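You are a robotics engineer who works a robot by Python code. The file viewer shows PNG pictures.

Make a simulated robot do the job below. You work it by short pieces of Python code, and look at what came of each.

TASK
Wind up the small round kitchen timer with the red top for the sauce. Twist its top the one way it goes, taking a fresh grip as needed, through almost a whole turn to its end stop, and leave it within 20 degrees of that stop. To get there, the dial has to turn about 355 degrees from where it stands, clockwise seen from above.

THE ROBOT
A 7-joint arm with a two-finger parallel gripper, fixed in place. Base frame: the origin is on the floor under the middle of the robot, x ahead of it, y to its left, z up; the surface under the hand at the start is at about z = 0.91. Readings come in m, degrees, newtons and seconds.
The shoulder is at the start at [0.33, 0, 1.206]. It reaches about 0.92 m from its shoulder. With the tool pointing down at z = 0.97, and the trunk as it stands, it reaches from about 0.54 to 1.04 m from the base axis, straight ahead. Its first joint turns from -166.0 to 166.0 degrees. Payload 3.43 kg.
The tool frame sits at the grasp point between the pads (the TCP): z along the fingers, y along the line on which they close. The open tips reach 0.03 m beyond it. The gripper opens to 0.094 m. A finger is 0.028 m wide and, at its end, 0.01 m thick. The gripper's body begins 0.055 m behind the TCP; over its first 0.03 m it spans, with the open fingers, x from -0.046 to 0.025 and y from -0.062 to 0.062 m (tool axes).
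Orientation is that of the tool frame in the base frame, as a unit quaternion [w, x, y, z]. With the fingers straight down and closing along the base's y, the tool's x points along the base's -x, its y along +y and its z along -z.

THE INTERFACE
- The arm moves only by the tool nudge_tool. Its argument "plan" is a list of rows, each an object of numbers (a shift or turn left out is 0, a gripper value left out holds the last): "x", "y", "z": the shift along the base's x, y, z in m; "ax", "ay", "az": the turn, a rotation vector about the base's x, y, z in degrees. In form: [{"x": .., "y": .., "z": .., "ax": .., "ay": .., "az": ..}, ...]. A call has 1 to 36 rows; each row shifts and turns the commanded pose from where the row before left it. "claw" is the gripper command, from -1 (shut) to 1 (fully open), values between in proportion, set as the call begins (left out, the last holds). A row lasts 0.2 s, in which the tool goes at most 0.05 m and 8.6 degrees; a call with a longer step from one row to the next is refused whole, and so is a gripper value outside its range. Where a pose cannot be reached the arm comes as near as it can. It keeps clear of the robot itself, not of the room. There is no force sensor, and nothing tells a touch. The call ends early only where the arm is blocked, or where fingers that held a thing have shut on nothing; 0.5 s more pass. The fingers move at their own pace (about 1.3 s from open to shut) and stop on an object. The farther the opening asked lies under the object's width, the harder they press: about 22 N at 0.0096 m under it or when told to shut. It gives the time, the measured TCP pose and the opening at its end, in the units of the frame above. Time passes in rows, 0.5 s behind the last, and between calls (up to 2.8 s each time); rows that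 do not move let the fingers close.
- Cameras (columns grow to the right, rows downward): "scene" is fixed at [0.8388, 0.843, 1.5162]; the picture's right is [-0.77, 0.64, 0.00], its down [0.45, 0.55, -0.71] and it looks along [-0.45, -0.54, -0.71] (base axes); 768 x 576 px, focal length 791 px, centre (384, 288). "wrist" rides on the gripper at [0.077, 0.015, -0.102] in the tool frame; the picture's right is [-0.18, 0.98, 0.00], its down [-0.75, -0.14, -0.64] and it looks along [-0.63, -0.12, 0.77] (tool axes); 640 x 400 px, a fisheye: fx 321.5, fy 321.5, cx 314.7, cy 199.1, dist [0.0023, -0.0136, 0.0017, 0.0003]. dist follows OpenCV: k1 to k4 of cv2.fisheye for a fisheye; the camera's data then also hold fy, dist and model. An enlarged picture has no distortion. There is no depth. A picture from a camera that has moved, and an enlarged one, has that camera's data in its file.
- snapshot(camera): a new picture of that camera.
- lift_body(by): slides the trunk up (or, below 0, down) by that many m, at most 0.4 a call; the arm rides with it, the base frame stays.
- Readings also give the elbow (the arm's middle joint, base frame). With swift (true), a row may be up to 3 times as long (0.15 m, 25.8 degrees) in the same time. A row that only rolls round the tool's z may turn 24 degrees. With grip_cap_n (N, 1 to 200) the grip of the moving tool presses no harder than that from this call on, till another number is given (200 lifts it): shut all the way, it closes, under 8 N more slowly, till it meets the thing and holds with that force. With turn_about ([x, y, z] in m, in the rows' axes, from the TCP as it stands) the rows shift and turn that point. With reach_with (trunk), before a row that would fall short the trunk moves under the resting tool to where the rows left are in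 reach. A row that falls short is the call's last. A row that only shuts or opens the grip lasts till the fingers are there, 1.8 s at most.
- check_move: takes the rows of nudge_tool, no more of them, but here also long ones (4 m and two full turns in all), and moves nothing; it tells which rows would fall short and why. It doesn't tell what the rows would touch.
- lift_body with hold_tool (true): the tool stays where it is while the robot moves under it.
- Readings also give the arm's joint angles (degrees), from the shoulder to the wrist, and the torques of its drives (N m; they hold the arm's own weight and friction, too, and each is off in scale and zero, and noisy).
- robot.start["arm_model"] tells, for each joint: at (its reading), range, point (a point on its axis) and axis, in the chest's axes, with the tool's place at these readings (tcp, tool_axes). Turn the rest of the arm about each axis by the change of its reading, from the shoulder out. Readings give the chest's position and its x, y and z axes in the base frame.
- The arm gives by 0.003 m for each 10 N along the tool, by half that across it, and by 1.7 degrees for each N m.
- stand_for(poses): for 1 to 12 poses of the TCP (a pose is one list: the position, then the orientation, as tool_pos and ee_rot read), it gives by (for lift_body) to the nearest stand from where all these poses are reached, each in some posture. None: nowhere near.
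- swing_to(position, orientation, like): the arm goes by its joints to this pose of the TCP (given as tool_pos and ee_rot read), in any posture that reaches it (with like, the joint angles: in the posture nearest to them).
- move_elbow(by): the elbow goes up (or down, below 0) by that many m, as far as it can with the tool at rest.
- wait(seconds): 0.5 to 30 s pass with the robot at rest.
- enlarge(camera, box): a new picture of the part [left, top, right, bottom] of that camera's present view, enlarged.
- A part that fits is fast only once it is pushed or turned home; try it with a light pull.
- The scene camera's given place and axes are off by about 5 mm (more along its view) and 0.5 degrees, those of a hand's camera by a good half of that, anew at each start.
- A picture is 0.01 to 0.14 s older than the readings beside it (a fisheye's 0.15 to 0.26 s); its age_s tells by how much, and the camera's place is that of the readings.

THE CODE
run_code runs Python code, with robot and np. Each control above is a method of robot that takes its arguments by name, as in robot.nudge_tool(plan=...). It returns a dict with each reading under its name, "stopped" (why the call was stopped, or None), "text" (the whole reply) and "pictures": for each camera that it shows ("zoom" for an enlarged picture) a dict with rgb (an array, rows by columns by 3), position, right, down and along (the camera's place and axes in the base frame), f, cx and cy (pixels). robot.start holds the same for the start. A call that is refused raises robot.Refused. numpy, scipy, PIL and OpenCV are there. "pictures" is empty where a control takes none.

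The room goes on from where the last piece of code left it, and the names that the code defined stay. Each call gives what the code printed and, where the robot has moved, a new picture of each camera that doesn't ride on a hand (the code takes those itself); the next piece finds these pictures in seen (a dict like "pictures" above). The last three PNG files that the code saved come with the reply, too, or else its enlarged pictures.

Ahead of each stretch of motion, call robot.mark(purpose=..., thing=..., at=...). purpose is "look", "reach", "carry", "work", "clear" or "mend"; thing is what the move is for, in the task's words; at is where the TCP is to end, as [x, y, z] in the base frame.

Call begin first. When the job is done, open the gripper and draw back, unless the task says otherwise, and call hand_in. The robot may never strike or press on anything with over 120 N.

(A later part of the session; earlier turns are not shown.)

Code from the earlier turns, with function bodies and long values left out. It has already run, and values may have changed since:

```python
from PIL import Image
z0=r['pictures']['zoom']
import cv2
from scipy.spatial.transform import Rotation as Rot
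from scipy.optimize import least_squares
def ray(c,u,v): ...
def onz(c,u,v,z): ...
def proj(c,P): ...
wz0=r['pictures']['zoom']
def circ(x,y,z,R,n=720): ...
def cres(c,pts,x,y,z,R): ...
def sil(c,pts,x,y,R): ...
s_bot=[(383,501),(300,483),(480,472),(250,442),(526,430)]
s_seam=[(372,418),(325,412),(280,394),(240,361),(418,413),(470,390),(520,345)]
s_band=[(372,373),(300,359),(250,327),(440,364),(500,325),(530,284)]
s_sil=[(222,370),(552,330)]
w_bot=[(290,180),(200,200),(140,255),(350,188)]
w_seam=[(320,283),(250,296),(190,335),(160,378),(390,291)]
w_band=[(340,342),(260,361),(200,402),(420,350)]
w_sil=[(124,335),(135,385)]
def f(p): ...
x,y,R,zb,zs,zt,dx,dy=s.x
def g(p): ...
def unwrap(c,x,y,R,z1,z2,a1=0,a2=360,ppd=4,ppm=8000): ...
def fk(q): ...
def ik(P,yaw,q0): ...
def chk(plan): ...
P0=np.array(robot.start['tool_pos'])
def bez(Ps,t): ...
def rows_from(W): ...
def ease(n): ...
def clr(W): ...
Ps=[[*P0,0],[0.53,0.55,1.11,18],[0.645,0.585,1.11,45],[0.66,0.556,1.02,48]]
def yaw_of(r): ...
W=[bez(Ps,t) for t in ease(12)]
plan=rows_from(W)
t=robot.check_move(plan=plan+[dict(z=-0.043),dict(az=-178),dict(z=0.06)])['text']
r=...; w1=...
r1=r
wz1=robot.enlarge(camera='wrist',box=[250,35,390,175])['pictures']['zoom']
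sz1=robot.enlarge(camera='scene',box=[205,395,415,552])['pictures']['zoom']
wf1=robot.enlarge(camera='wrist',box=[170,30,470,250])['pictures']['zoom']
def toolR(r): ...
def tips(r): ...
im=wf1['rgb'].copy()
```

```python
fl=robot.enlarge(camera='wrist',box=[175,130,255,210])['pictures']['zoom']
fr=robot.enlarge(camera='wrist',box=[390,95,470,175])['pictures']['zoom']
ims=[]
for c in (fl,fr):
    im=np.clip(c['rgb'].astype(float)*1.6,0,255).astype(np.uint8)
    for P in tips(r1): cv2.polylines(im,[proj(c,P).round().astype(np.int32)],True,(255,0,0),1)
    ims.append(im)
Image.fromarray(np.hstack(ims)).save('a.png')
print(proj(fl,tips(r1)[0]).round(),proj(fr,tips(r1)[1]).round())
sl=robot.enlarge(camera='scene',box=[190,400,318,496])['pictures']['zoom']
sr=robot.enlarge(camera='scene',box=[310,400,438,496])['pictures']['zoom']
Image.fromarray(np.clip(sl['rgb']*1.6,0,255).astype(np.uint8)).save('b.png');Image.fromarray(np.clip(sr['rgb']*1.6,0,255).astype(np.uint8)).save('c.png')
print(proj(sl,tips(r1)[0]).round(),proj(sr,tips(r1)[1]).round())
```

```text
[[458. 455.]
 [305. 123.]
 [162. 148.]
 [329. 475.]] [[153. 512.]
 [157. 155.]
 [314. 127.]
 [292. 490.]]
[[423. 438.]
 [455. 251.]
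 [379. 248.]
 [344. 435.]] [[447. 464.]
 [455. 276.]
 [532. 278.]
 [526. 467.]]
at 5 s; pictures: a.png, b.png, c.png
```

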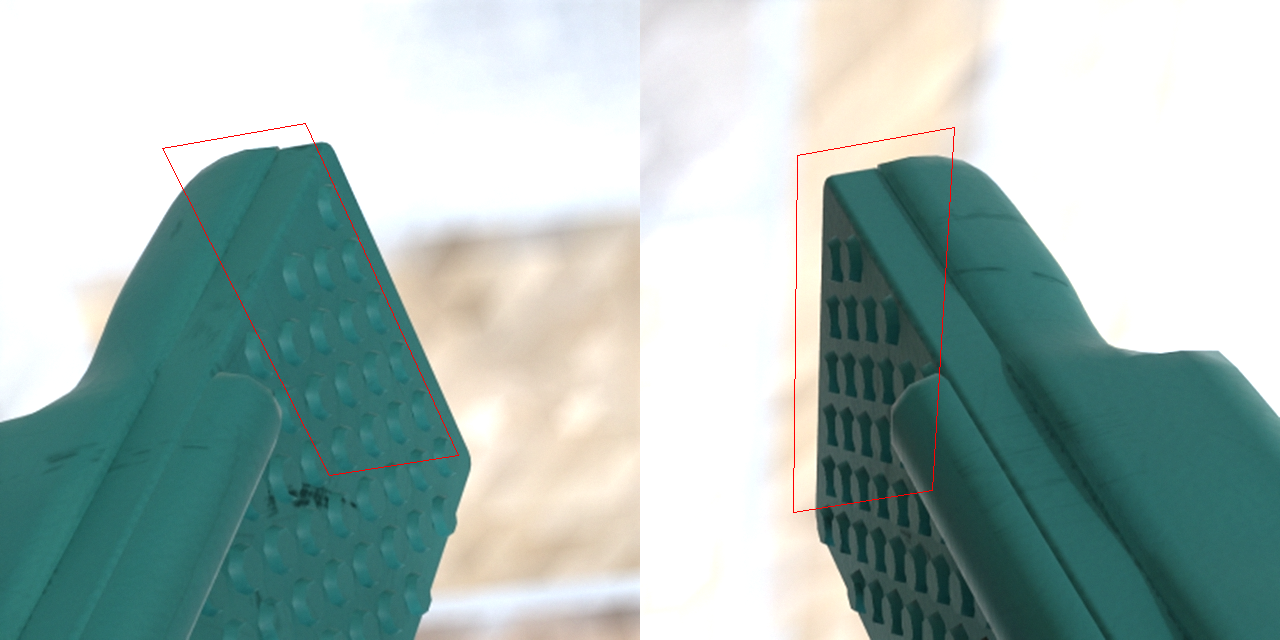

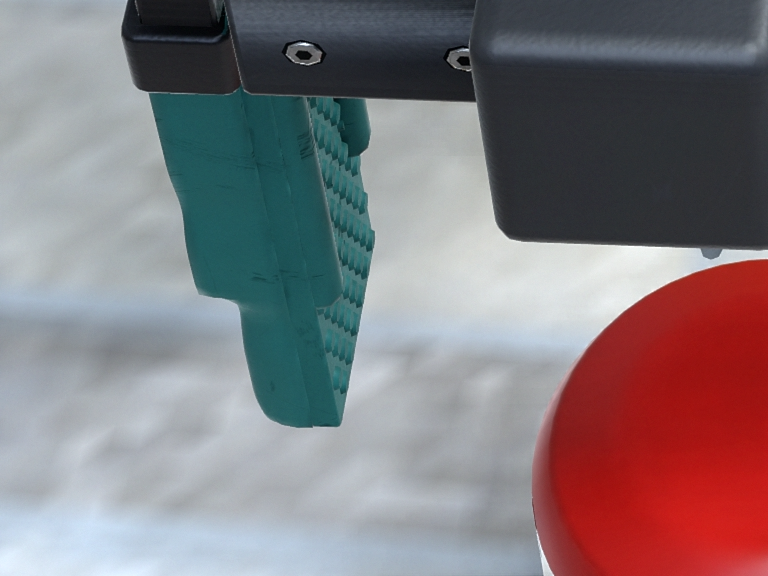

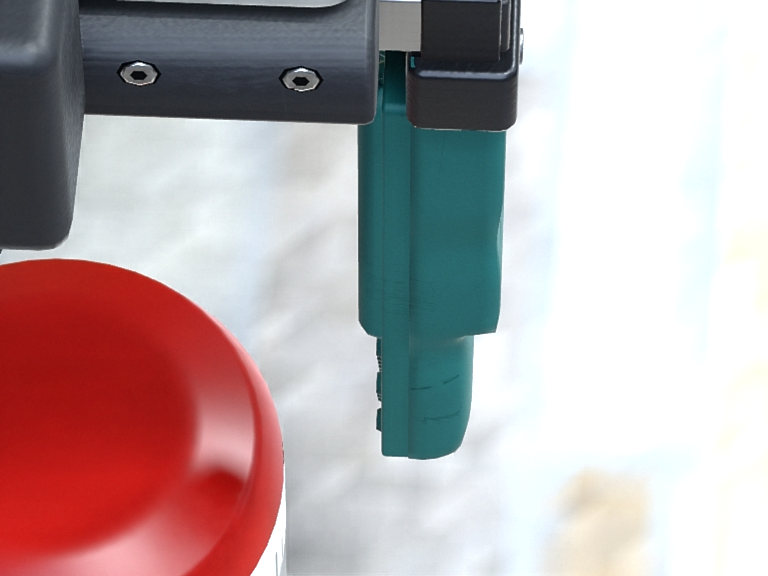

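```python
def adj(c,e):
    M=np.stack([c['right'],c['down'],c['along']],1); M2=M@Rot.from_rotvec(np.radians(e[3:])).as_matrix()
    o=dict(c); o['position']=c['position']+M@e[:3]; o['right'],o['down'],o['along']=M2.T; return o
def refine(c,pts,cen,z,win=5,ch=1,sign=0):
    out=[]; g=cv2.GaussianBlur(c['rgb'][...,ch].astype(np.float32),(0,0),1.0)
    for u,v in pts:
        P=onz(c,u,v,z); n=P-[*cen,z]; tn=np.cross([0,0,1],n)
        tt=proj(c,P+tn*0.01)[0]-[u,v]; tt/=np.linalg.norm(tt); nn=np.array([-tt[1],tt[0]])
        s_=np.arange(-win,win+.01,.25); k=np.arange(-4,5)
        XY=(np.array([u,v])+s_[:,None,None]*nn+k[None,:,None]*tt).astype(np.float32)
        pr=cv2.remap(g,XY[...,0],XY[...,1],cv2.INTER_LINEAR).mean(1); d=np.abs(np.gradient(pr))
        out.append(np.array([u,v])+nn*(s_*d**4).sum()/(d**4).sum())
    return out
w1_bot=refine(wz1,[(320,71),(250,83),(190,120),(160,153),(390,86),(440,117),(475,160)],(0.659,0.557),zb,3)
w1_band=refine(wz1,[(330,165),(260,173),(200,199),(150,240),(115,286),(400,179),(460,210),(505,255)],(0.659,0.557),zt)
w1_seam=refine(wz1,[(315,131),(265,137),(217,156),(176,183),(366,137),(414,153),(456,178)],(0.659,0.557),zs,3)
s_band2=refine(z0,s_band,(x,y),zt); w_band2=refine(wz0,w_band,(x+dx,y+dy),zt)
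w1_sil=[(135,205),(500,212)]
T1=np.array(r1['tool_pos']); R1=toolR(r1)
def F(p):
    X,Y,Rr,Zb,Zs,Zt,Rb,hw,hy,hz=p[:10]; es=p[10:16]; ew=p[16:22]; t0=p[22:25]
    S=adj(z0,es); A=adj(wz0,ew); A['position']=A['position']+t0; B=adj(wz1,ew)
    o=[]
    for c,b_,s_,t_,l_,sg in [(S,s_bot,s_seam,s_band2,s_sil,4e-4),(A,w_bot,w_seam,w_band2,w_sil,5e-4),(B,w1_bot,w1_seam,w1_band,w1_sil,2e-4)]:
        o+=list(np.array(cres(c,b_,X,Y,Zb,Rb)+cres(c,s_,X,Y,Zs+(0.001 if c is B else 0),Rr)+cres(c,t_,X,Y,Zt,Rr)+sil(c,l_,X,Y,Rb))/sg)
    for c,e,sx,sy,uv,sg in [(fl,ew,1,-1,(328,140),3),(fl,ew,-1,-1,(472,460),3),(fr,ew,1,1,(184,176),3),(fr,ew,-1,1,(176,515),8),(sl,es,-1,-1,(341,427),2),(sl,es,1,-1,(372,245),8),(sr,es,-1,1,(382,456),2)]:
        o+=list((proj(adj(c,e),T1+R1@[sx*hw,sy*hy,hz])[0]-uv)/sg)
    o+=list(es/[.004,.004,.007,.5,.5,.5])+list(ew/[.002,.002,.003,.3,.3,.3])+list(t0/0.001)
    o+=[(hw-0.0137)/5e-4,(hy-0.0475)/7e-4,(hz-0.03)/7e-4,(Zb-0.912)/0.004]
    return np.array(o)
p0=np.r_[0.659,0.557,0.0314,0.912,0.943,0.959,0.0314,0.0137,0.0475,0.03,np.zeros(15)]
B_=least_squares(F,p0,x_scale=np.r_[np.full(13,1e-3),[.3]*3,[1e-3]*3,[.3]*3,[1e-3]*3]); pp=B_.x
sd=np.sqrt(np.diag(np.linalg.inv(B_.jac.T@B_.jac)))
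np.set_printoptions(suppress=True,linewidth=160)
print(pp.round(4)); print(sd.round(4)); print(B_.fun.round(1))
```

```text
[ 0.6576  0.5555  0.0313  0.9125  0.9442  0.9599  0.0312  0.0137  0.048   0.0301  0.0036  0.0002  0.0008 -0.0792  0.4793 -0.2291 -0.0015  0.0005 -0.0022
  0.3909  0.0217 -0.1378  0.0005  0.0002  0.0001]
[0.0002 0.0002 0.0002 0.001  0.001  0.0009 0.0002 0.0002 0.0003 0.0007 0.0023 0.0027 0.004  0.2606 0.2103 0.1749 0.0004 0.0006 0.001  0.1755 0.1466 0.114
 0.0008 0.0006 0.0009]
[-0.5 -0.1 -0.   0.1  0.7  0.1 -0.1 -0.   0.1  0.6 -0.1 -0.2 -0.1 -0.1 -0.2  0.  -0.2 -0.2  0.2 -0.  -0.2  1.2 -0.9  0.1  0.4  1.7 -0.4 -2.  -0.1 -0.3 -0.2
 -0.3 -0.3  0.8  1.3 -0.1 -0.1 -0.1  0.2 -0.3 -0.2 -0.  -0.3 -0.2 -0.2 -0.1 -0.3 -0.4 -0.1  0.5  0.4  0.4  0.3  0.2  0.3  0.2  0.2 -0.6  0.1  0.2  0.2 -0.1
  0.1 -0.2 -0.3  0.   0.3 -0.   0.1  0.3 -0.   0.  -0.2  0.9  0.1  0.1 -0.2  1.  -0.5 -0.8  0.3 -0.7  1.3  0.1 -0.5  0.5  0.2  0.1 -0.1  0.8  0.2  0.1]
at 5 s; pictures: none, as the robot has not moved
```

```python
C=pp[:2].copy(); Rr,Zb,Zs,Zt=pp[2:6]; es=pp[10:16]; ew=pp[16:22]
G=np.array([*C,0.979])
robot.mark(purpose='reach',thing='red top of the kitchen timer',at=G.tolist())
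W=[np.r_[T1+(G-T1)*t,0] for t in ease(4)]
r2=robot.nudge_tool(plan=rows_from(W),claw=0.7); print(r2['text'],yaw_of(r2))
wz2=robot.enlarge(camera='wrist',box=[205,50,435,280])['pictures']['zoom']
sz2=robot.enlarge(camera='scene',box=[225,420,415,562])['pictures']['zoom']
for c,e,n in ((wz2,ew,'a'),(sz2,es,'b')):
    im=c['rgb'].copy(); ca=adj(c,e)
    for z in (Zb,Zs,Zt): cv2.polylines(im,[proj(ca,circ(*r2['tool_pos'][:2],z,Rr)).round().astype(np.int32)],True,(0,255,0),1)
    Image.fromarray(im).save(n+'.png')
```

```text
clock: 6.3
tool_pos: [0.6587, 0.5558, 0.9765]
ee_rot: [0.001, -0.408, 0.913, 0.0]
width: 0.0801
joint angles: [-85.3, 76.4, 83.5, 43.3, -76.0, -84.4, -6.0]
joint torques: [1.97, 18.96, -4.31, 3.07, -0.62, 0.13, 0.09]
elbow: [0.3957, 0.3558, 1.2241]
joints allow a turn about the tool's z of: [170.0, -170.0]
trunk travel left (down, up): [-0.501, 0.109]
chest position: [0.3296, 0.0008, 1.3071]
chest axes: [[1.0, 0.0, -0.0001], [0.0, 1.0, -0.0002], [0.0001, 0.0002, 1.0]] [48.15771715 -0.10461859  0.04675185]
at 6 s; pictures: scene, a.png, b.png
```

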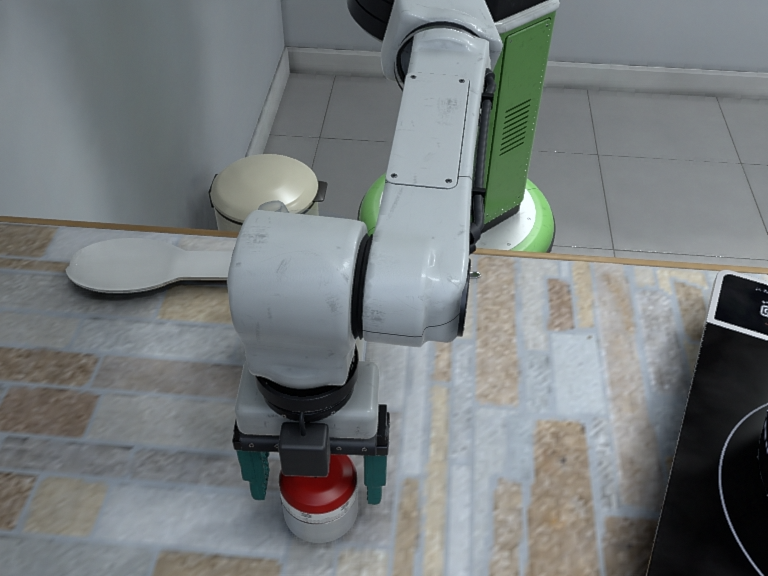

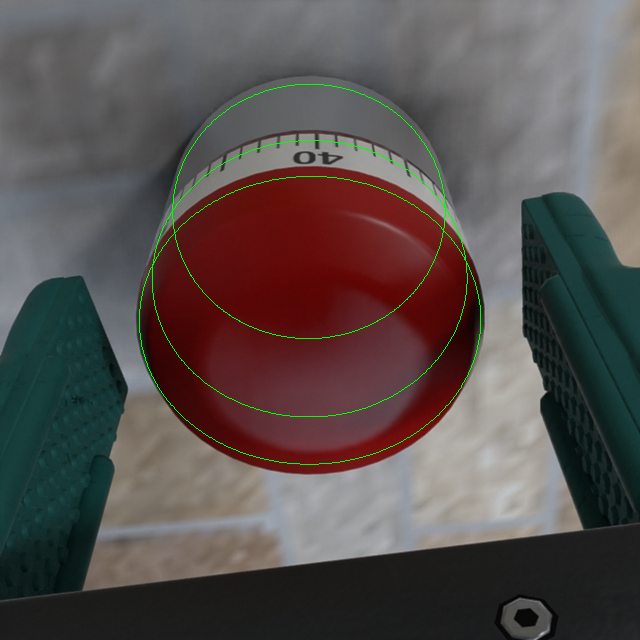

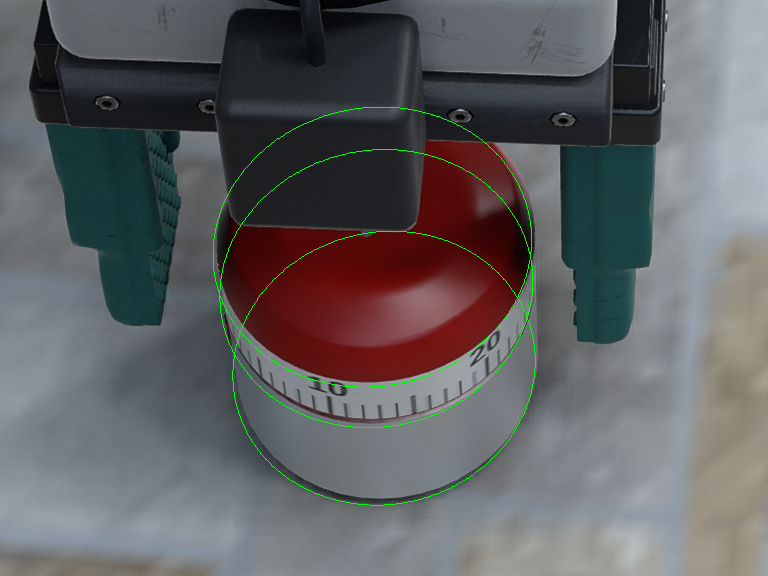

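```python
def band_pts(ca,cen,half=55,win=14):
    a0=np.arctan2(*(ca['position'][:2]-cen)[::-1]); pts=[]
    im=cv2.GaussianBlur(ca['rgb'].astype(np.float32),(0,0),1.0); red=(im[...,0]-im[...,1])
    for a in a0+np.radians(np.linspace(-half,half,23)):
        zz=np.linspace(Zt-0.008,Zt+0.006,141)
        P=np.stack([np.full(141,cen[0]+Rr*np.cos(a)),np.full(141,cen[1]+Rr*np.sin(a)),zz],1); uv=proj(ca,P).astype(np.float32)
        pr=cv2.remap(red,uv[None,:,0],uv[None,:,1],cv2.INTER_LINEAR)[0]
        gr=cv2.remap(im[...,1].copy(),uv[None,:,0],uv[None,:,1],cv2.INTER_LINEAR)[0]
        if pr[-1]<30: continue
        k=np.where(pr<0.5*pr[-15:].mean())[0]
        if len(k): pts.append(uv[k[-1]])
    return pts
def fitband(cs,cen):
    P=[band_pts(c,cen) for c in cs]
    s=least_squares(lambda p:np.concatenate([cres(c,q,p[0],p[1],p[2],Rr) for c,q in zip(cs,P)]+[[(p[2]-Zt)*(0.05 if len(cs)>1 else 5)]]),[*cen,Zt],loss='soft_l1',f_scale=2e-4)
    return s.x, np.abs(s.fun).mean()
print(fitband([adj(wz1,ew)],C),fitband([adj(wz2,ew)],C),fitband([adj(sz2,es)],C))
print([proj(adj(sz2,es),np.array(r2['tool_pos'])+toolR(r2)@[-pp[7],sy*(r2['width']/2+0.001),pp[9]]).round(1) for sy in (-1,1)])
print(fk(np.array(r2['joint angles']))[0]+r2['chest position'],fk(np.array(r1['joint angles']))[0]+r1['chest position'])
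print(chk([dict(x=-0.0012,y=-0.0008,z=0.002),dict(az=-170),dict(az=-6),dict(az=-1),dict(az=-1),dict(az=-1)]))
```

```text
(array([0.65753011, 0.55544574, 0.95985733]), np.float64(1.0810082108902129e-05)) (array([0.6573469 , 0.55482989, 0.95985872]), np.float64(3.042942917429875e-05)) (array([0.65749614, 0.55533835, 0.95985722]), np.float64(1.935377538039952e-05))
[array([[161.4, 331.2]]), array([[576.9, 347.3]])]
[0.65787126 0.55624842 0.97885004] [0.66011721 0.55498107 1.02205246]
every row is in reach
at 6 s; pictures: scene
```

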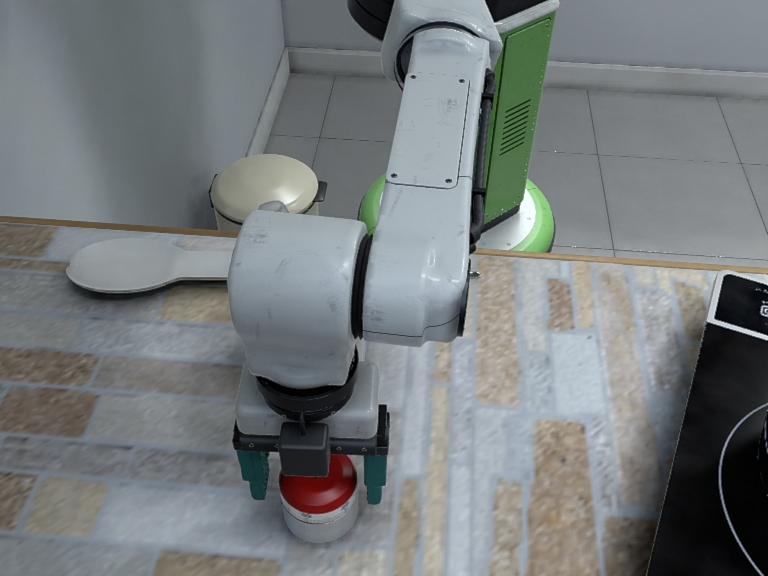

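```python
robot.mark(purpose='work',thing='red top of the kitchen timer',at=[*C.tolist(),0.977])
r3=robot.nudge_tool(plan=[dict(x=-0.0005,y=-0.0005),{},{},{}],claw=-1,grip_cap_n=16); print(r3['text'],yaw_of(r3))
wz3=robot.enlarge(camera='wrist',box=[205,50,435,280])['pictures']['zoom']
print(fitband([adj(wz3,ew)],C))
if 0.056<r3['width']<0.0645:
    r4=robot.nudge_tool(plan=[dict(z=-0.0015,az=-1),dict(az=-6),dict(az=-8),dict(az=-8),dict(az=-4)]); print(r4['text'],yaw_of(r4))
    wz4=robot.enlarge(camera='wrist',box=[205,50,435,280])['pictures']['zoom']
    sz4=robot.enlarge(camera='scene',box=[255,430,385,560])['pictures']['zoom']
    print(fitband([adj(wz4,ew)],C),fitband([adj(sz4,es)],C))
    Image.fromarray(wz4['rgb']).save('a.png'); Image.fromarray(sz4['rgb']).save('b.png')
    Image.fromarray(np.vstack([unwrap(adj(c,es),*C,Rr,0.93,0.965,-30,150,5) for c in (z0,sz4)])).save('c.png')
```

```text
clock: 8.2
tool_pos: [0.6586, 0.5551, 0.9785]
ee_rot: [0.001, -0.408, 0.913, 0.0]
width: 0.061
joint angles: [-85.6, 76.4, 83.5, 43.8, -75.9, -84.5, -6.1]
joint torques: [2.07, 17.76, -4.18, 2.5, -0.47, 0.22, 0.18]
elbow: [0.3938, 0.3579, 1.2243]
joints allow a turn about the tool's z of: [170.0, -170.0]
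trunk travel left (down, up): [-0.501, 0.109]
chest position: [0.3296, 0.0007, 1.3071]
chest axes: [[1.0, 0.0, -0.0001], [0.0, 1.0, -0.0002], [0.0001, 0.0002, 1.0]] [48.15771715 -0.10461859  0.04675185]
(array([0.6565006 , 0.55447453, 0.95985698]), np.float64(2.1258622409817976e-05))
clock: 9.5
tool_pos: [0.6572, 0.5571, 0.9781]
ee_rot: [0.001, -0.185, 0.983, 0.0]
width: 0.061
joint angles: [-85.3, 76.3, 82.9, 43.0, -75.5, -84.6, 21.2]
joint torques: [1.84, 16.32, -4.0, 2.81, -0.25, 0.47, 0.22]
elbow: [0.3945, 0.3573, 1.2232]
joints allow a turn about the tool's z of: [150.0, -190.0]
trunk travel left (down, up): [-0.501, 0.109]
chest position: [0.3294, 0.0006, 1.3072]
chest axes: [[1.0, -0.0001, 0.0], [0.0001, 1.0, -0.0001], [0.0, 0.0001, 1.0]] [21.31674382 -0.11258559  0.02118857]
(array([0.65798749, 0.55644301, 0.95985881]), np.float64(4.302302765607786e-05)) (array([0.65788607, 0.55709977, 0.95985737]), np.float64(1.4768555999086117e-05))
at 10 s; pictures: scene, a.png, b.png, c.png
```

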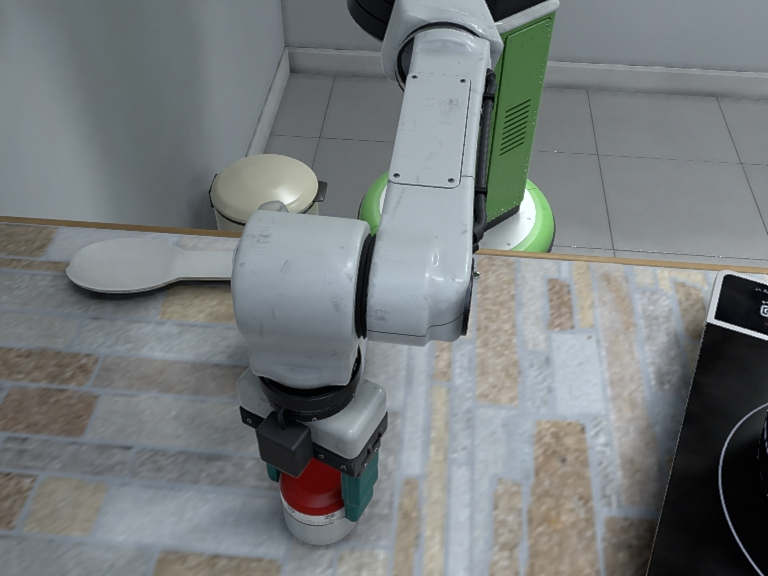

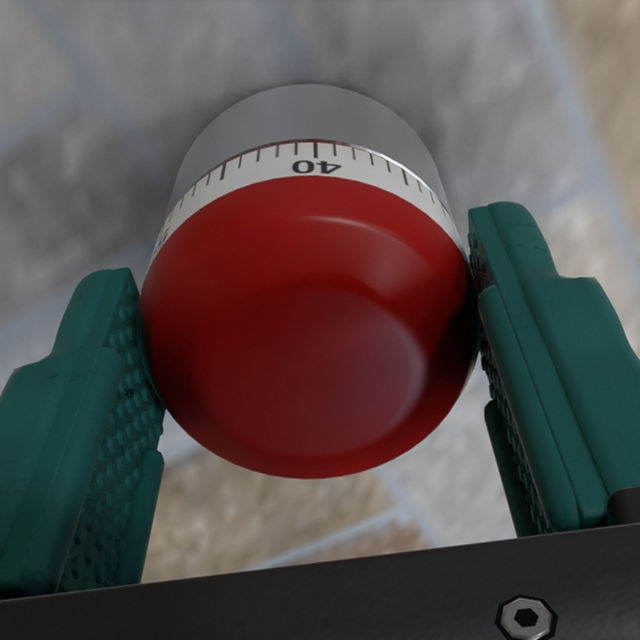

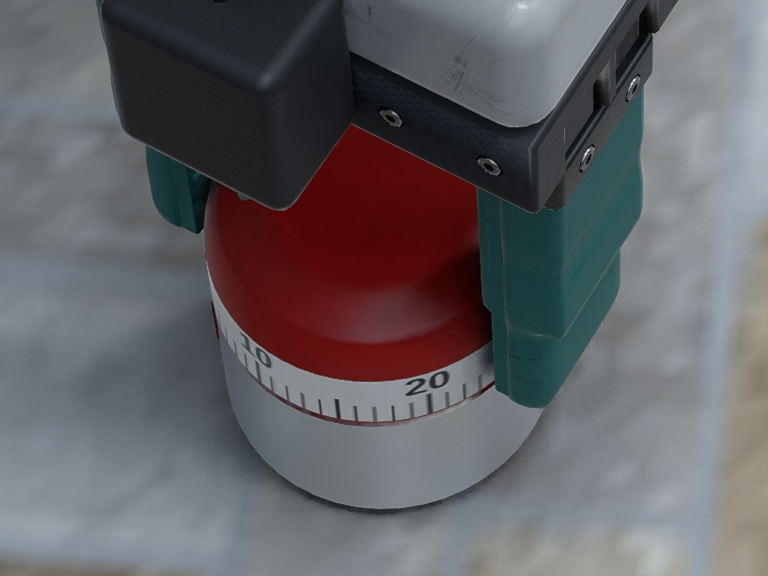

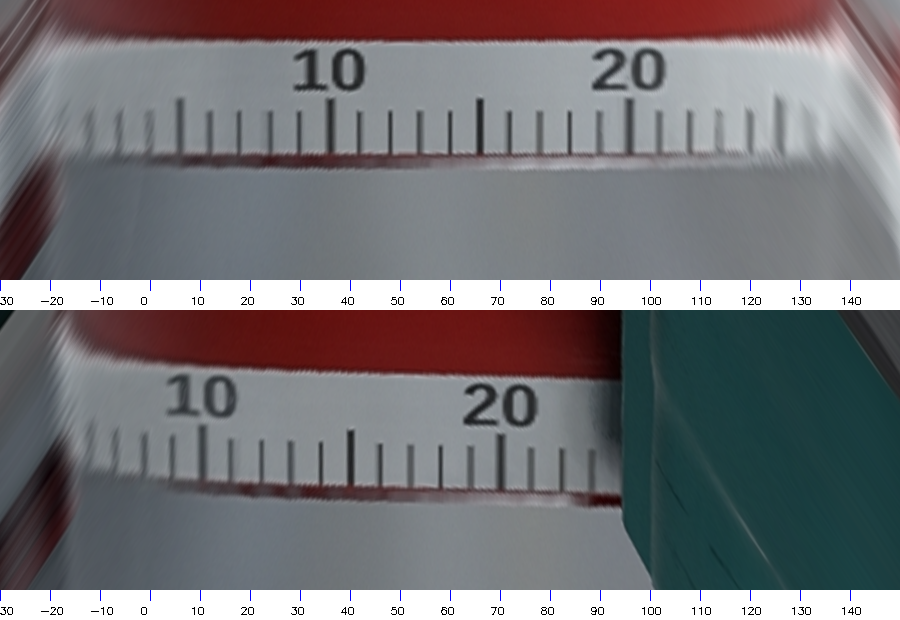

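```python
def turn(total,n):
    w=np.minimum(np.minimum(np.arange(n)+0.6,np.arange(n)[::-1]+0.6),2.6); return [dict(az=float(a)) for a in total*w/w.sum()]
plan=turn(-149,13); plan[0]['z']=-0.001; print(np.round([p['az'] for p in plan],1)); print(chk(plan))
robot.mark(purpose='work',thing='red top of the kitchen timer',at=[0.6576,0.5568,0.977])
r5=robot.nudge_tool(plan=plan); print(r5['text'],yaw_of(r5))
def look():
    wz=robot.enlarge(camera='wrist',box=[205,50,435,280])['pictures']['zoom']
    sz=robot.enlarge(camera='scene',box=[255,430,385,560])['pictures']['zoom']
    Image.fromarray(wz['rgb']).save('a.png'); Image.fromarray(sz['rgb']).save('b.png'); return wz,sz
wz5,sz5=look()
cw=fitband([adj(wz5,ew)],np.array(r5['tool_pos'][:2])); cs=fitband([adj(sz5,es)],np.array(r5['tool_pos'][:2])); print(cw,cs)
Image.fromarray(np.vstack([unwrap(adj(sz5,es),*cs[0][:2],Rr,0.93,0.965,-40,140,5),unwrap(adj(wz5,ew),*cw[0][:2],Rr,0.93,0.965,-40,140,5)])).save('c.png')
```

```text
[ -3.2  -8.6 -13.9 -13.9 -13.9 -13.9 -13.9 -13.9 -13.9 -13.9 -13.9  -8.6  -3.2]
every row is in reach
clock: 12.4
tool_pos: [0.6584, 0.5557, 0.9778]
ee_rot: [0.002, 0.898, 0.44, 0.002]
width: 0.0611
joint angles: [-85.4, 78.5, 88.7, 42.9, -81.4, -82.2, 169.8]
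joint torques: [0.65, 15.7, -2.75, 1.43, -0.07, 0.04, 0.18]
elbow: [0.3974, 0.3611, 1.2328]
joints allow a turn about the tool's z of: [0.0, -340.0]
trunk travel left (down, up): [-0.501, 0.109]
chest position: [0.3307, -0.0003, 1.3051]
chest axes: [[1.0, -0.0001, -0.0001], [0.0001, 1.0, 0.0], [0.0001, 0.0, 1.0]] [-127.79263091   -0.3066448    -0.10496617]
(array([0.65511219, 0.55635338, 0.95985768]), np.float64(4.855401327369267e-05)) (array([0.65766121, 0.55516137, 0.95985733]), np.float64(1.8864525506116434e-05))
at 12 s; pictures: scene, a.png, b.png, c.png
```

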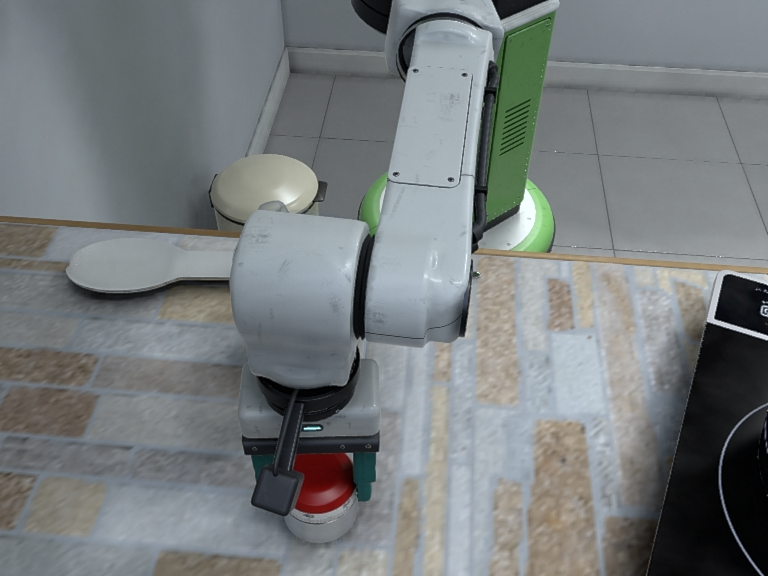

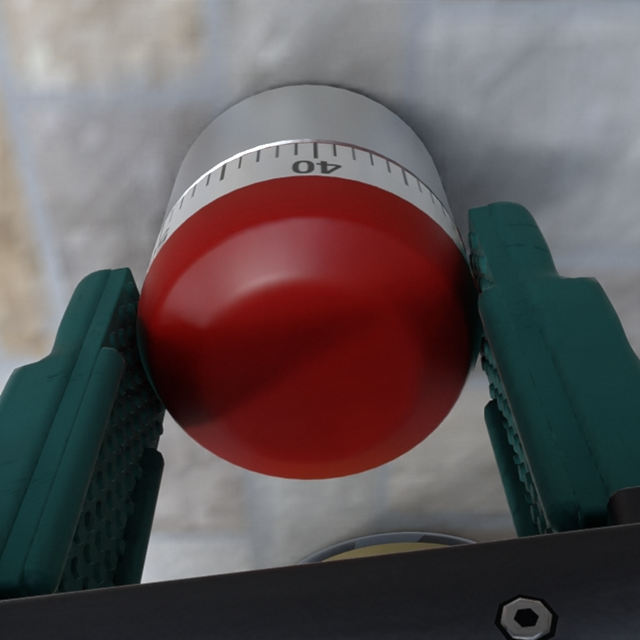

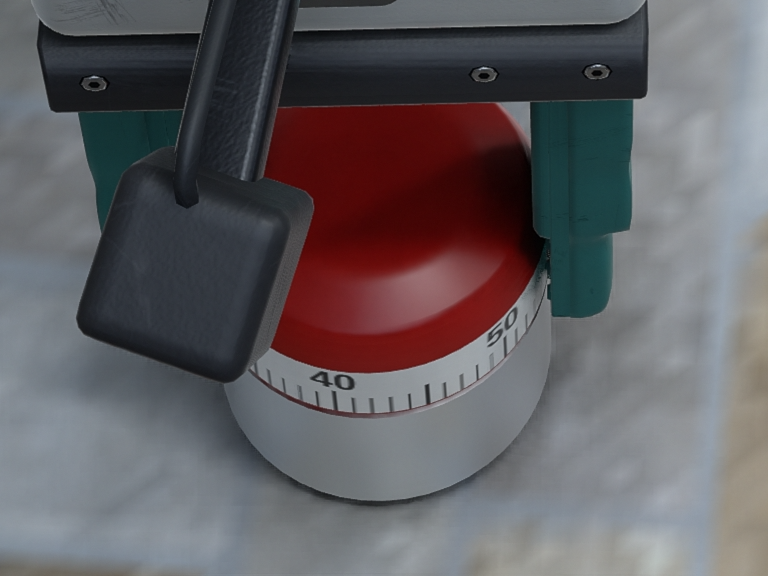

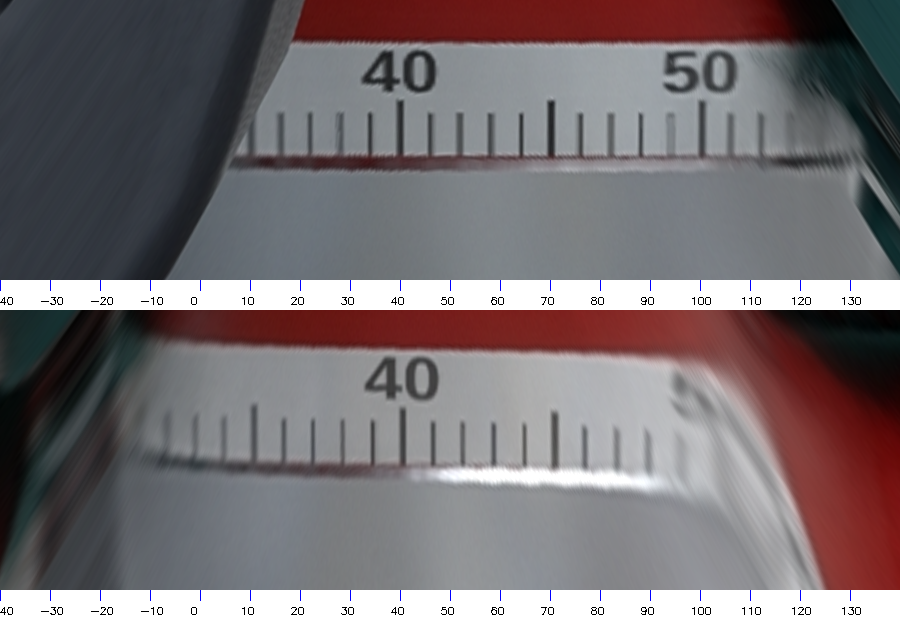

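```python
plan=[dict(z=0.0015),dict(z=0.001),{}]+turn(179,12); print(np.round([p.get('az',0) for p in plan],1)); print(chk(plan+[dict(az=-179)]))
robot.mark(purpose='reach',thing='red top of the kitchen timer, for a fresh grip',at=[0.6576,0.5555,0.979])
r6=robot.nudge_tool(plan=plan,claw=0.7); print(r6['text'],yaw_of(r6))
wz6,sz6=look()
cw=fitband([adj(wz6,ew)],np.array(r6['tool_pos'][:2])); cs=fitband([adj(sz6,es)],np.array(r6['tool_pos'][:2])); print(cw,cs)
Image.fromarray(np.vstack([unwrap(adj(z0,es),*C,Rr,0.93,0.965,-40,140,5),unwrap(adj(sz6,es),*cs[0][:2],Rr,0.93,0.965,-40,140,5),unwrap(adj(wz6,ew),*cw[0][:2],Rr,0.93,0.965,130,310,5)])).save('c.png')
```

```text
[ 0.   0.   0.   4.3 11.4 18.5 18.5 18.5 18.5 18.5 18.5 18.5 18.5 11.4  4.3]
every row is in reach
clock: 15.9
tool_pos: [0.6571, 0.5576, 0.977]
ee_rot: [-0.001, -0.432, 0.902, 0.0]
width: 0.0805
joint angles: [-85.3, 76.2, 83.2, 43.0, -75.6, -84.5, -8.7]
joint torques: [1.38, 18.1, -4.94, 2.96, -0.56, 0.06, 0.13]
elbow: [0.3986, 0.3559, 1.2232]
joints allow a turn about the tool's z of: [180.0, -160.0]
trunk travel left (down, up): [-0.501, 0.109]
chest position: [0.3303, -0.0002, 1.3057]
chest axes: [[1.0, 0.0, -0.0002], [0.0, 1.0, -0.0002], [0.0002, 0.0002, 1.0]] [51.18289292  0.10333798 -0.04949231]
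(array([0.65796759, 0.55505416, 0.95985751]), np.float64(1.60549192882789e-05)) (array([0.6575424 , 0.55526038, 0.95985754]), np.float64(3.541015865962897e-05))
at 16 s; pictures: scene, a.png, b.png, c.png
```

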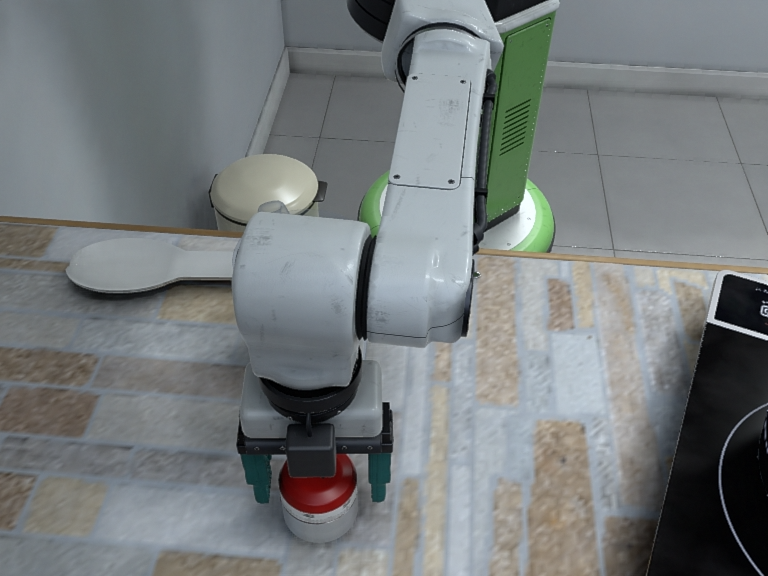

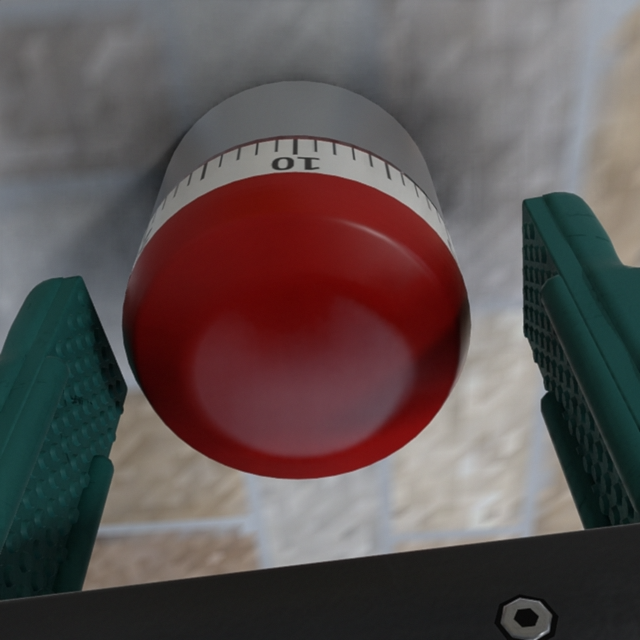

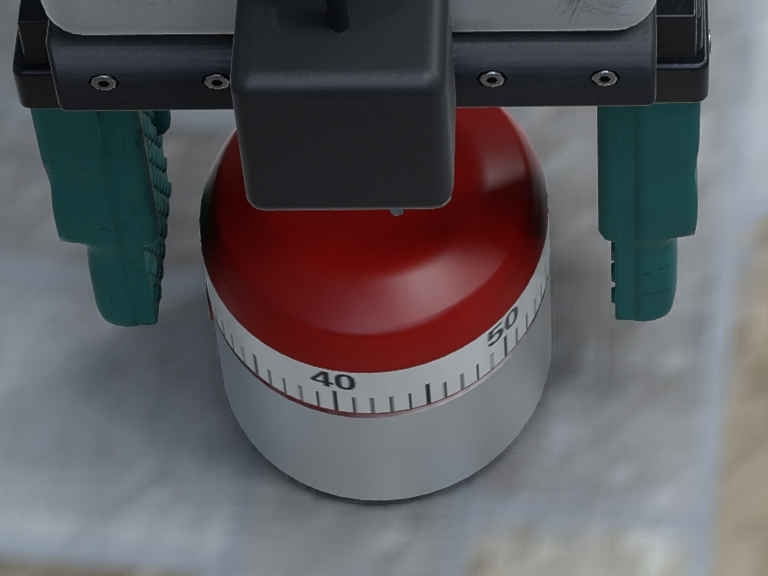

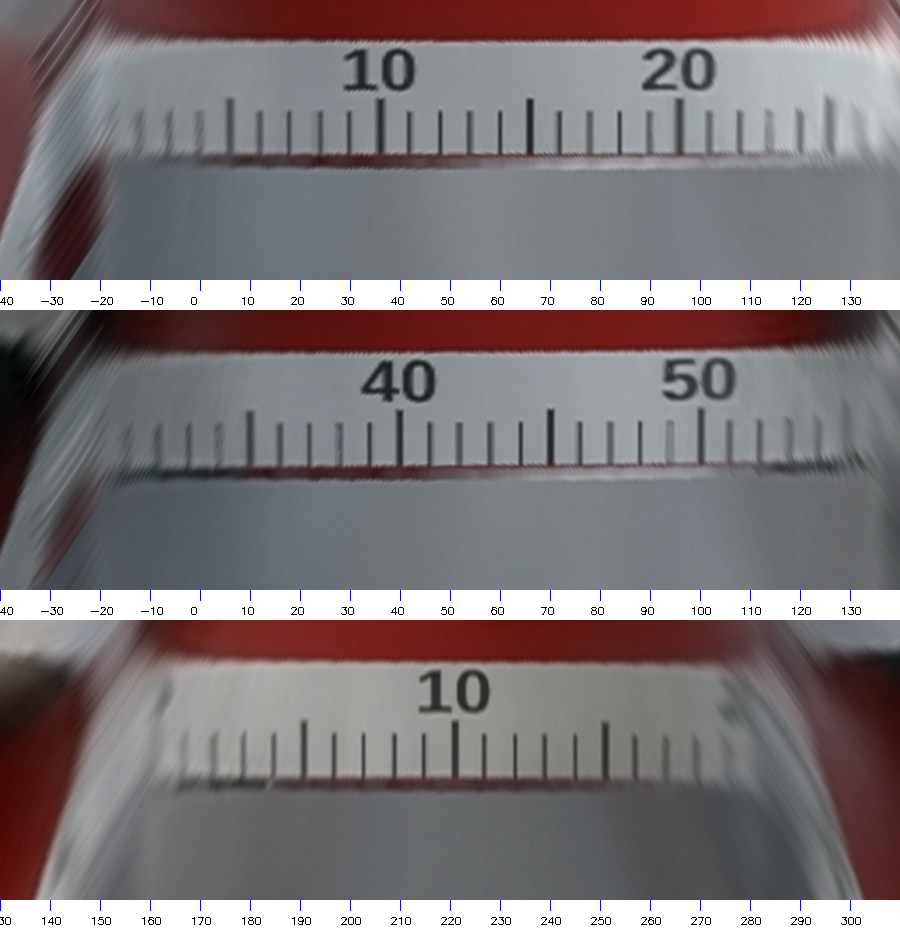

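```python
for r_,c in ((robot.start,wz0),(r1,wz1),(r2,wz2),(r3,wz3),(r4,wz4),(r5,wz5),(r6,wz6)):
    Rm=toolR(r_); T=np.array(r_['tool_pos'])
    print((Rm.T@(c['position']-T)).round(4),(Rm.T@c['along']).round(4),'fk',(fk(np.array(r_['joint angles']))[0]+[0.33,0,1.306]).round(4),T)
M1=np.stack([wz1['right'],wz1['down'],wz1['along']],1)
def in_tool(c):
    o=dict(c); 
    for k in ('position','right','down','along'): o[k]=wz1[k]
    o['position']=o['position']+[0,0,0.978-T1[2]]
    q=fitband([adj(o,ew)],T1[:2])[0]; return (R1.T@np.r_[q[:2]-T1[:2],0])[:2]
for c in (wz2,wz3,wz4,wz5,wz6): print((in_tool(c)*1000).round(1))
ims=[]
for c,cen in ((z0,C),(sz4,[0.65789,0.5571]),(sz6,cs[0][:2])):
    im=cv2.resize(c['rgb'][260:360,185:245],None,fx=7,fy=7,interpolation=cv2.INTER_CUBIC)
    for a in range(-36,-11,6):
        uv=(proj(adj(c,es),[cen[0]+(Rr+.0003)*np.cos(np.radians(a)),cen[1]+(Rr+.0003)*np.sin(np.radians(a)),0.9345])[0]-[185,260]+.5)*7
        cv2.circle(im,tuple(uv.astype(int)),2,(0,255,0),-1); cv2.putText(im,str(a),(int(uv[0])+20,int(uv[1])+4),0,.45,(0,255,0))
    ims.append(im)
Image.fromarray(np.hstack(ims)).save('a.png')
```

```text
[ 0.0777  0.0148 -0.1013] [-0.6304 -0.1201  0.767 ] fk [0.4524 0.4734 1.1977] [0.4525 0.4735 1.0979]
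[ 0.077   0.0155 -0.1006] [-0.6308 -0.12    0.7666] fk [0.6605 0.5543 1.021 ] [0.6607 0.5547 1.0219]
[ 0.0791  0.0153 -0.1035] [-0.6321 -0.1188  0.7657] fk [0.6583 0.5554 0.9778] [0.6587 0.5558 0.9765]
[ 0.08    0.0163 -0.1003] [-0.6303 -0.118   0.7673] fk [0.657  0.5552 0.9784] [0.6586 0.5551 0.9785]
[ 0.0783  0.0144 -0.1026] [-0.6304 -0.1179  0.7674] fk [0.6571 0.5574 0.9786] [0.6572 0.5571 0.9781]
[ 0.0766  0.0121 -0.1017] [-0.6293 -0.1197  0.7679] fk [0.6578 0.5571 0.9797] [0.6584 0.5557 0.9778]
[ 0.0787  0.0148 -0.1011] [-0.6327 -0.117   0.7655] fk [0.6566 0.5566 0.9763] [0.6571 0.5576 0.977 ]
[0.3 0.5]
[-1.2  0. ]
[-1.2  0. ]
[-1.2  0. ]
[-0.2 -2. ]
at 16 s; pictures: a.png
```

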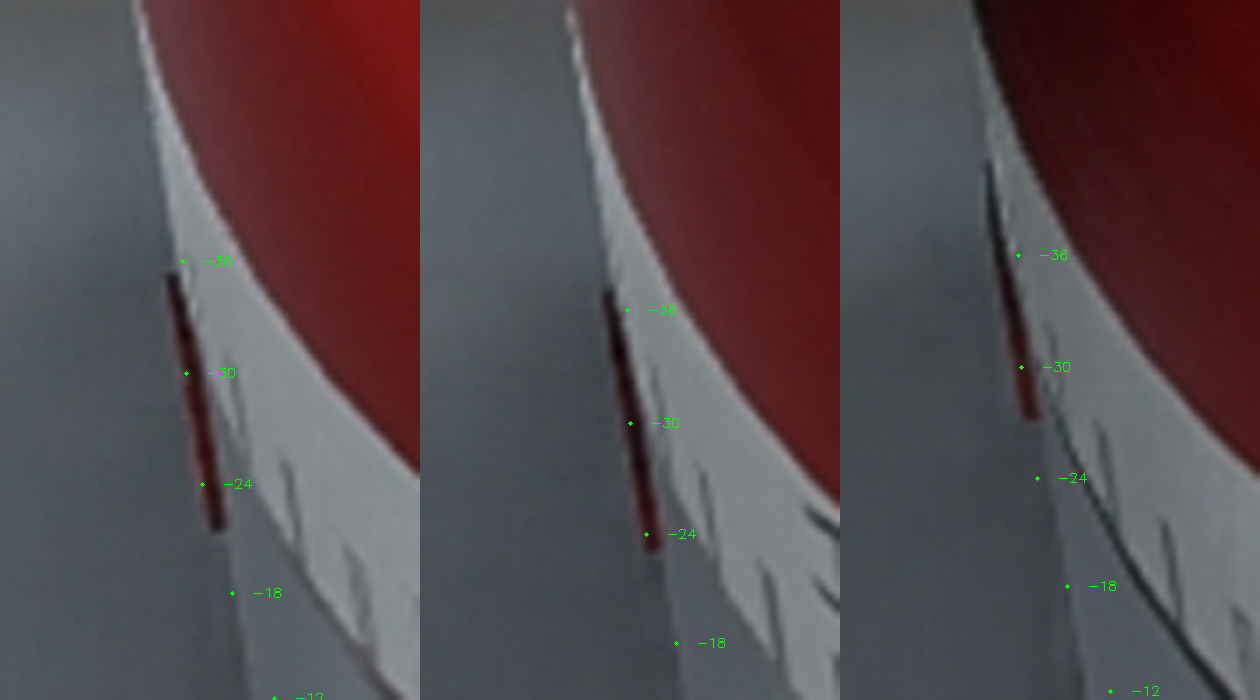

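```python
back=[dict(x=0.0006,y=-0.0007,z=0.0006,az=7),dict(x=0.0004,y=-0.0005,z=0.0004,az=5)]
wind=[dict(z=-0.002),dict(z=-0.0015)]+turn(-176,15)
wind[-1]['az']=-7.0; wind+= [dict(az=-5.0),dict(az=-3.0),dict(az=-1.5)]
print(np.round([p.get('az',0) for p in wind],1),sum(p.get('az',0) for p in wind))
t=chk(back+wind); print(t)
if 'every row' in t:
    r7=robot.nudge_tool(plan=back); print(r7['text'],yaw_of(r7))
    wz7,sz7=look(); print(in_tool(wz7)*1000)
    robot.mark(purpose='work',thing='red top of the kitchen timer',at=[0.6576,0.5555,0.977])
    r8=robot.nudge_tool(plan=[{},{}],claw=-1,grip_cap_n=16); print(r8['text'],yaw_of(r8))
    wz8,sz8=look(); print(in_tool(wz8)*1000)
    if 0.056<r8['width']<0.0625 and abs(in_tool(wz8)[0])<0.0025 and r8['tool_pos'][2]>0.9755:
        r9=robot.nudge_tool(plan=wind); print(r9['text'],yaw_of(r9))
        wz9,sz9=look(); print(in_tool(wz9)*1000)
        cs=fitband([adj(sz9,es)],C); print(cs)
        Image.fromarray(unwrap(adj(sz9,es),*cs[0][:2],Rr,0.93,0.965,-40,140,5)).save('c.png')
```

```text
[  0.    0.   -3.2  -8.5 -13.9 -13.9 -13.9 -13.9 -13.9 -13.9 -13.9 -13.9 -13.9 -13.9 -13.9  -8.5  -7.   -5.   -3.   -1.5] -189.29999999999995
every row is in reach
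clock: 16.7
tool_pos: [0.6572, 0.5572, 0.9785]
ee_rot: [-0.001, -0.523, 0.853, 0.001]
width: 0.0805
joint angles: [-85.2, 76.0, 82.1, 43.3, -74.5, -85.2, -20.7]
joint torques: [2.74, 18.49, -4.33, 3.07, -0.64, 0.0, 0.19]
elbow: [0.397, 0.3575, 1.2219]
joints allow a turn about the tool's z of: [190.0, -150.0]
trunk travel left (down, up): [-0.501, 0.109]
chest position: [0.3303, -0.0001, 1.3057]
chest axes: [[1.0, 0.0, -0.0002], [0.0, 1.0, -0.0002], [0.0002, 0.0002, 1.0]] [63.02738063  0.15749864  0.0377723 ]
[-0.135404  -0.6744717]
clock: 18.3
tool_pos: [0.657, 0.5571, 0.9786]
ee_rot: [-0.002, -0.523, 0.853, 0.0]
width: 0.0606
joint angles: [-85.2, 76.0, 82.0, 43.2, -74.5, -85.3, -20.7]
joint torques: [2.26, 17.83, -4.47, 2.99, -0.56, 0.27, 0.07]
elbow: [0.397, 0.3575, 1.2219]
joints allow a turn about the tool's z of: [190.0, -150.0]
trunk travel left (down, up): [-0.501, 0.109]
chest position: [0.3302, -0.0002, 1.3058]
chest axes: [[1.0, 0.0, -0.0001], [0.0, 1.0, -0.0001], [0.0001, 0.0001, 1.0]] [63.02763656  0.19527058 -0.11972683]
[0.10925137 0.11562312]
clock: 22.6
tool_pos: [0.6577, 0.5569, 0.9785]
ee_rot: [0.0, 0.891, 0.455, 0.0]
width: 0.0606
joint angles: [-85.3, 78.4, 88.7, 42.9, -81.3, -82.3, 167.7]
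joint torques: [2.07, 14.92, -2.89, 1.2, -0.3, 0.12, 0.26]
elbow: [0.3954, 0.3613, 1.2294]
joints allow a turn about the tool's z of: [0.0, -340.0]
trunk travel left (down, up): [-0.501, 0.109]
chest position: [0.3301, -0.0004, 1.3056]
chest axes: [[1.0, -0.0001, 0.0001], [0.0001, 1.0, 0.0], [-0.0001, 0.0, 1.0]] [-125.89663557    0.           -0.        ]
[0.01734842 0.06785113]
(array([0.65859898, 0.55528932, 0.95985733]), np.float64(2.2919105553163698e-05))
at 23 s; pictures: scene, a.png, b.png, c.png
```

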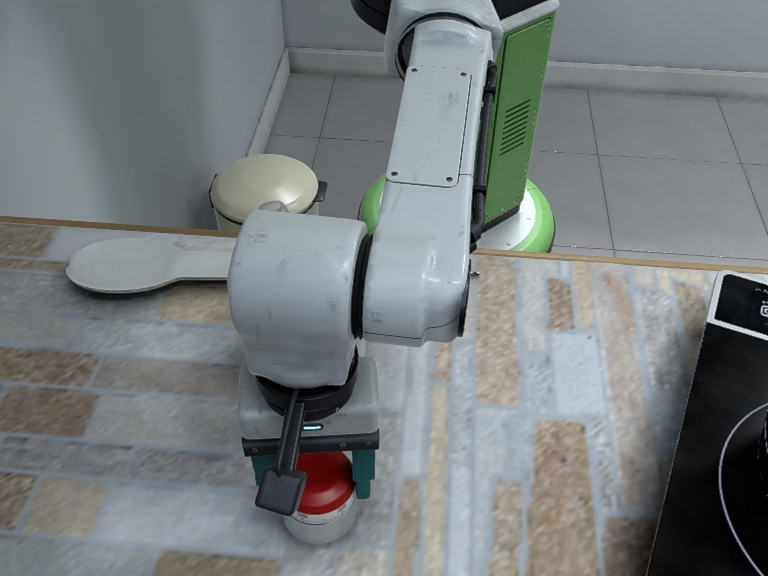

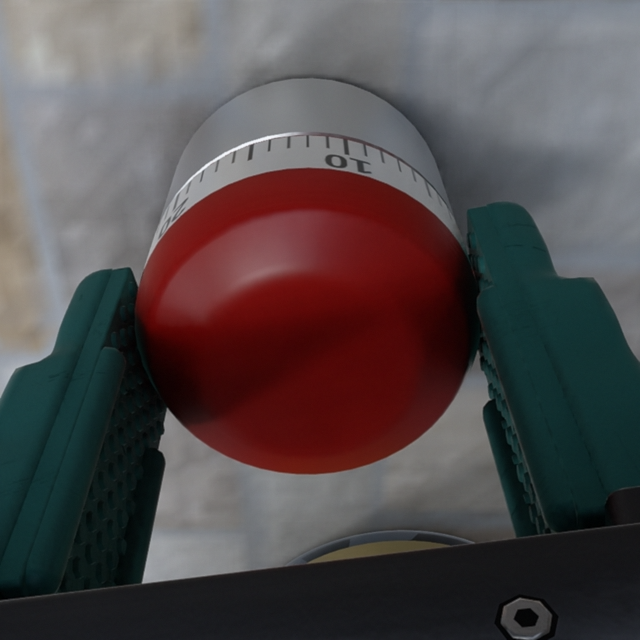

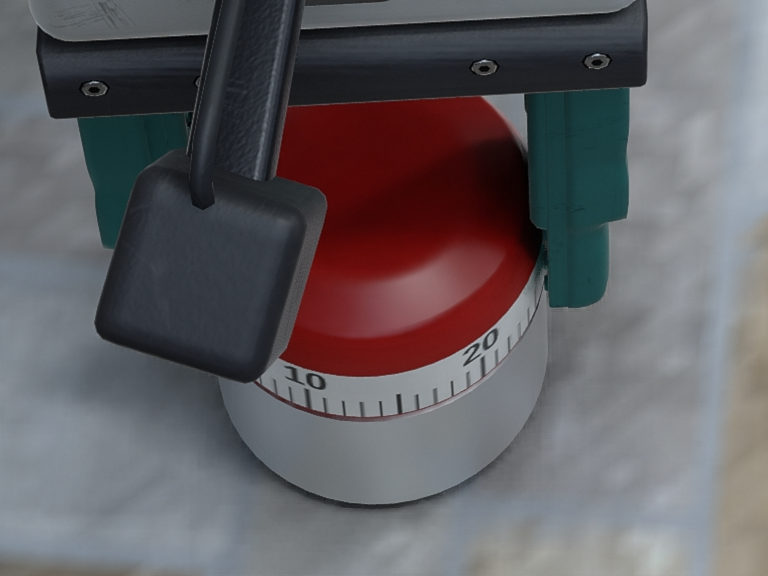

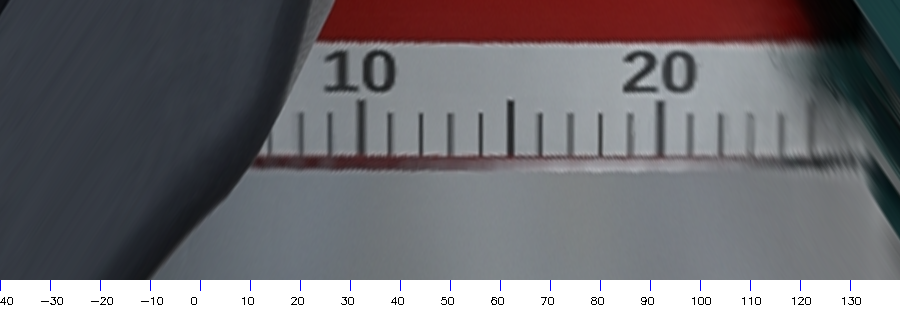

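```python
print('utensil holder',onz(w1,50,365,0.91).round(2),onz(w1,85,283,0.91).round(2),'pot',onz(w1,550,240,0.91).round(2))
T9=np.array(r9['tool_pos']); E=np.array([0.71,0.52,1.07])
Ps=[[*T9[:2],T9[2]+0.004,0],[*T9[:2],1.05,0],[*T9[:2],1.06,0],[*E,0]]
W=[bez(Ps,t) for t in ease(8)]; print(np.round(W,3))
plan=[dict(z=0.002),dict(z=0.002),{}]+rows_from(W)
t=chk(plan); print(t)
if 'every row' in t:
    robot.mark(purpose='clear',thing='kitchen timer with the red top',at=E.tolist())
    r10=robot.nudge_tool(plan=plan,claw=1); print(r10['text'])
    w10=robot.snapshot(camera='wrist')['pictures']['wrist']
    u,v=proj(w10,[*C,0.945])[0]; print(u,v)
    wz10=robot.enlarge(camera='wrist',box=[int(u-60),max(0,int(v-60)),int(u+60),int(v+60)])['pictures']['zoom']
    sz10=robot.enlarge(camera='scene',box=[255,430,385,560])['pictures']['zoom']
    Image.fromarray(wz10['rgb']).save('a.png'); Image.fromarray(sz10['rgb']).save('b.png')
    cw=fitband([adj(wz10,ew)],C); print(cw)
    Image.fromarray(unwrap(adj(wz10,ew),*cw[0][:2],Rr,0.925,0.965,-80,50,7)).save('c.png')
```

```text
utensil holder [2.07 0.3  0.91] [1.08 0.44 0.91] pot [0.62 0.89 0.91]
[[0.658 0.557 0.982 0.   ]
 [0.658 0.557 0.991 0.   ]
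 [0.658 0.557 1.01  0.   ]
 [0.659 0.556 1.031 0.   ]
 [0.664 0.552 1.048 0.   ]
 [0.674 0.545 1.059 0.   ]
 [0.689 0.535 1.065 0.   ]
 [0.704 0.525 1.069 0.   ]
 [0.71  0.52  1.07  0.   ]]
every row is in reach
clock: 25.1
tool_pos: [0.7088, 0.5176, 1.0655]
ee_rot: [0.001, 0.892, 0.452, 0.0]
width: 0.0939
joint angles: [-81.7, 82.0, 79.0, 49.4, -76.8, -92.9, 159.8]
joint torques: [2.38, 17.4, -5.47, 2.95, -0.65, 0.22, 0.22]
elbow: [0.4175, 0.3582, 1.2613]
joints allow a turn about the tool's z of: [10.0, -340.0]
trunk travel left (down, up): [-0.501, 0.109]
chest position: [0.3304, 0.0011, 1.3052]
chest axes: [[1.0, 0.0001, -0.0002], [-0.0001, 1.0, -0.0002], [0.0002, 0.0002, 1.0]]
227.7633283949404 100.73051826467781
(array([0.6590083 , 0.55245606, 0.95985749]), np.float64(1.9589333347777572e-05))
at 25 s; pictures: scene, a.png, b.png, c.png
```

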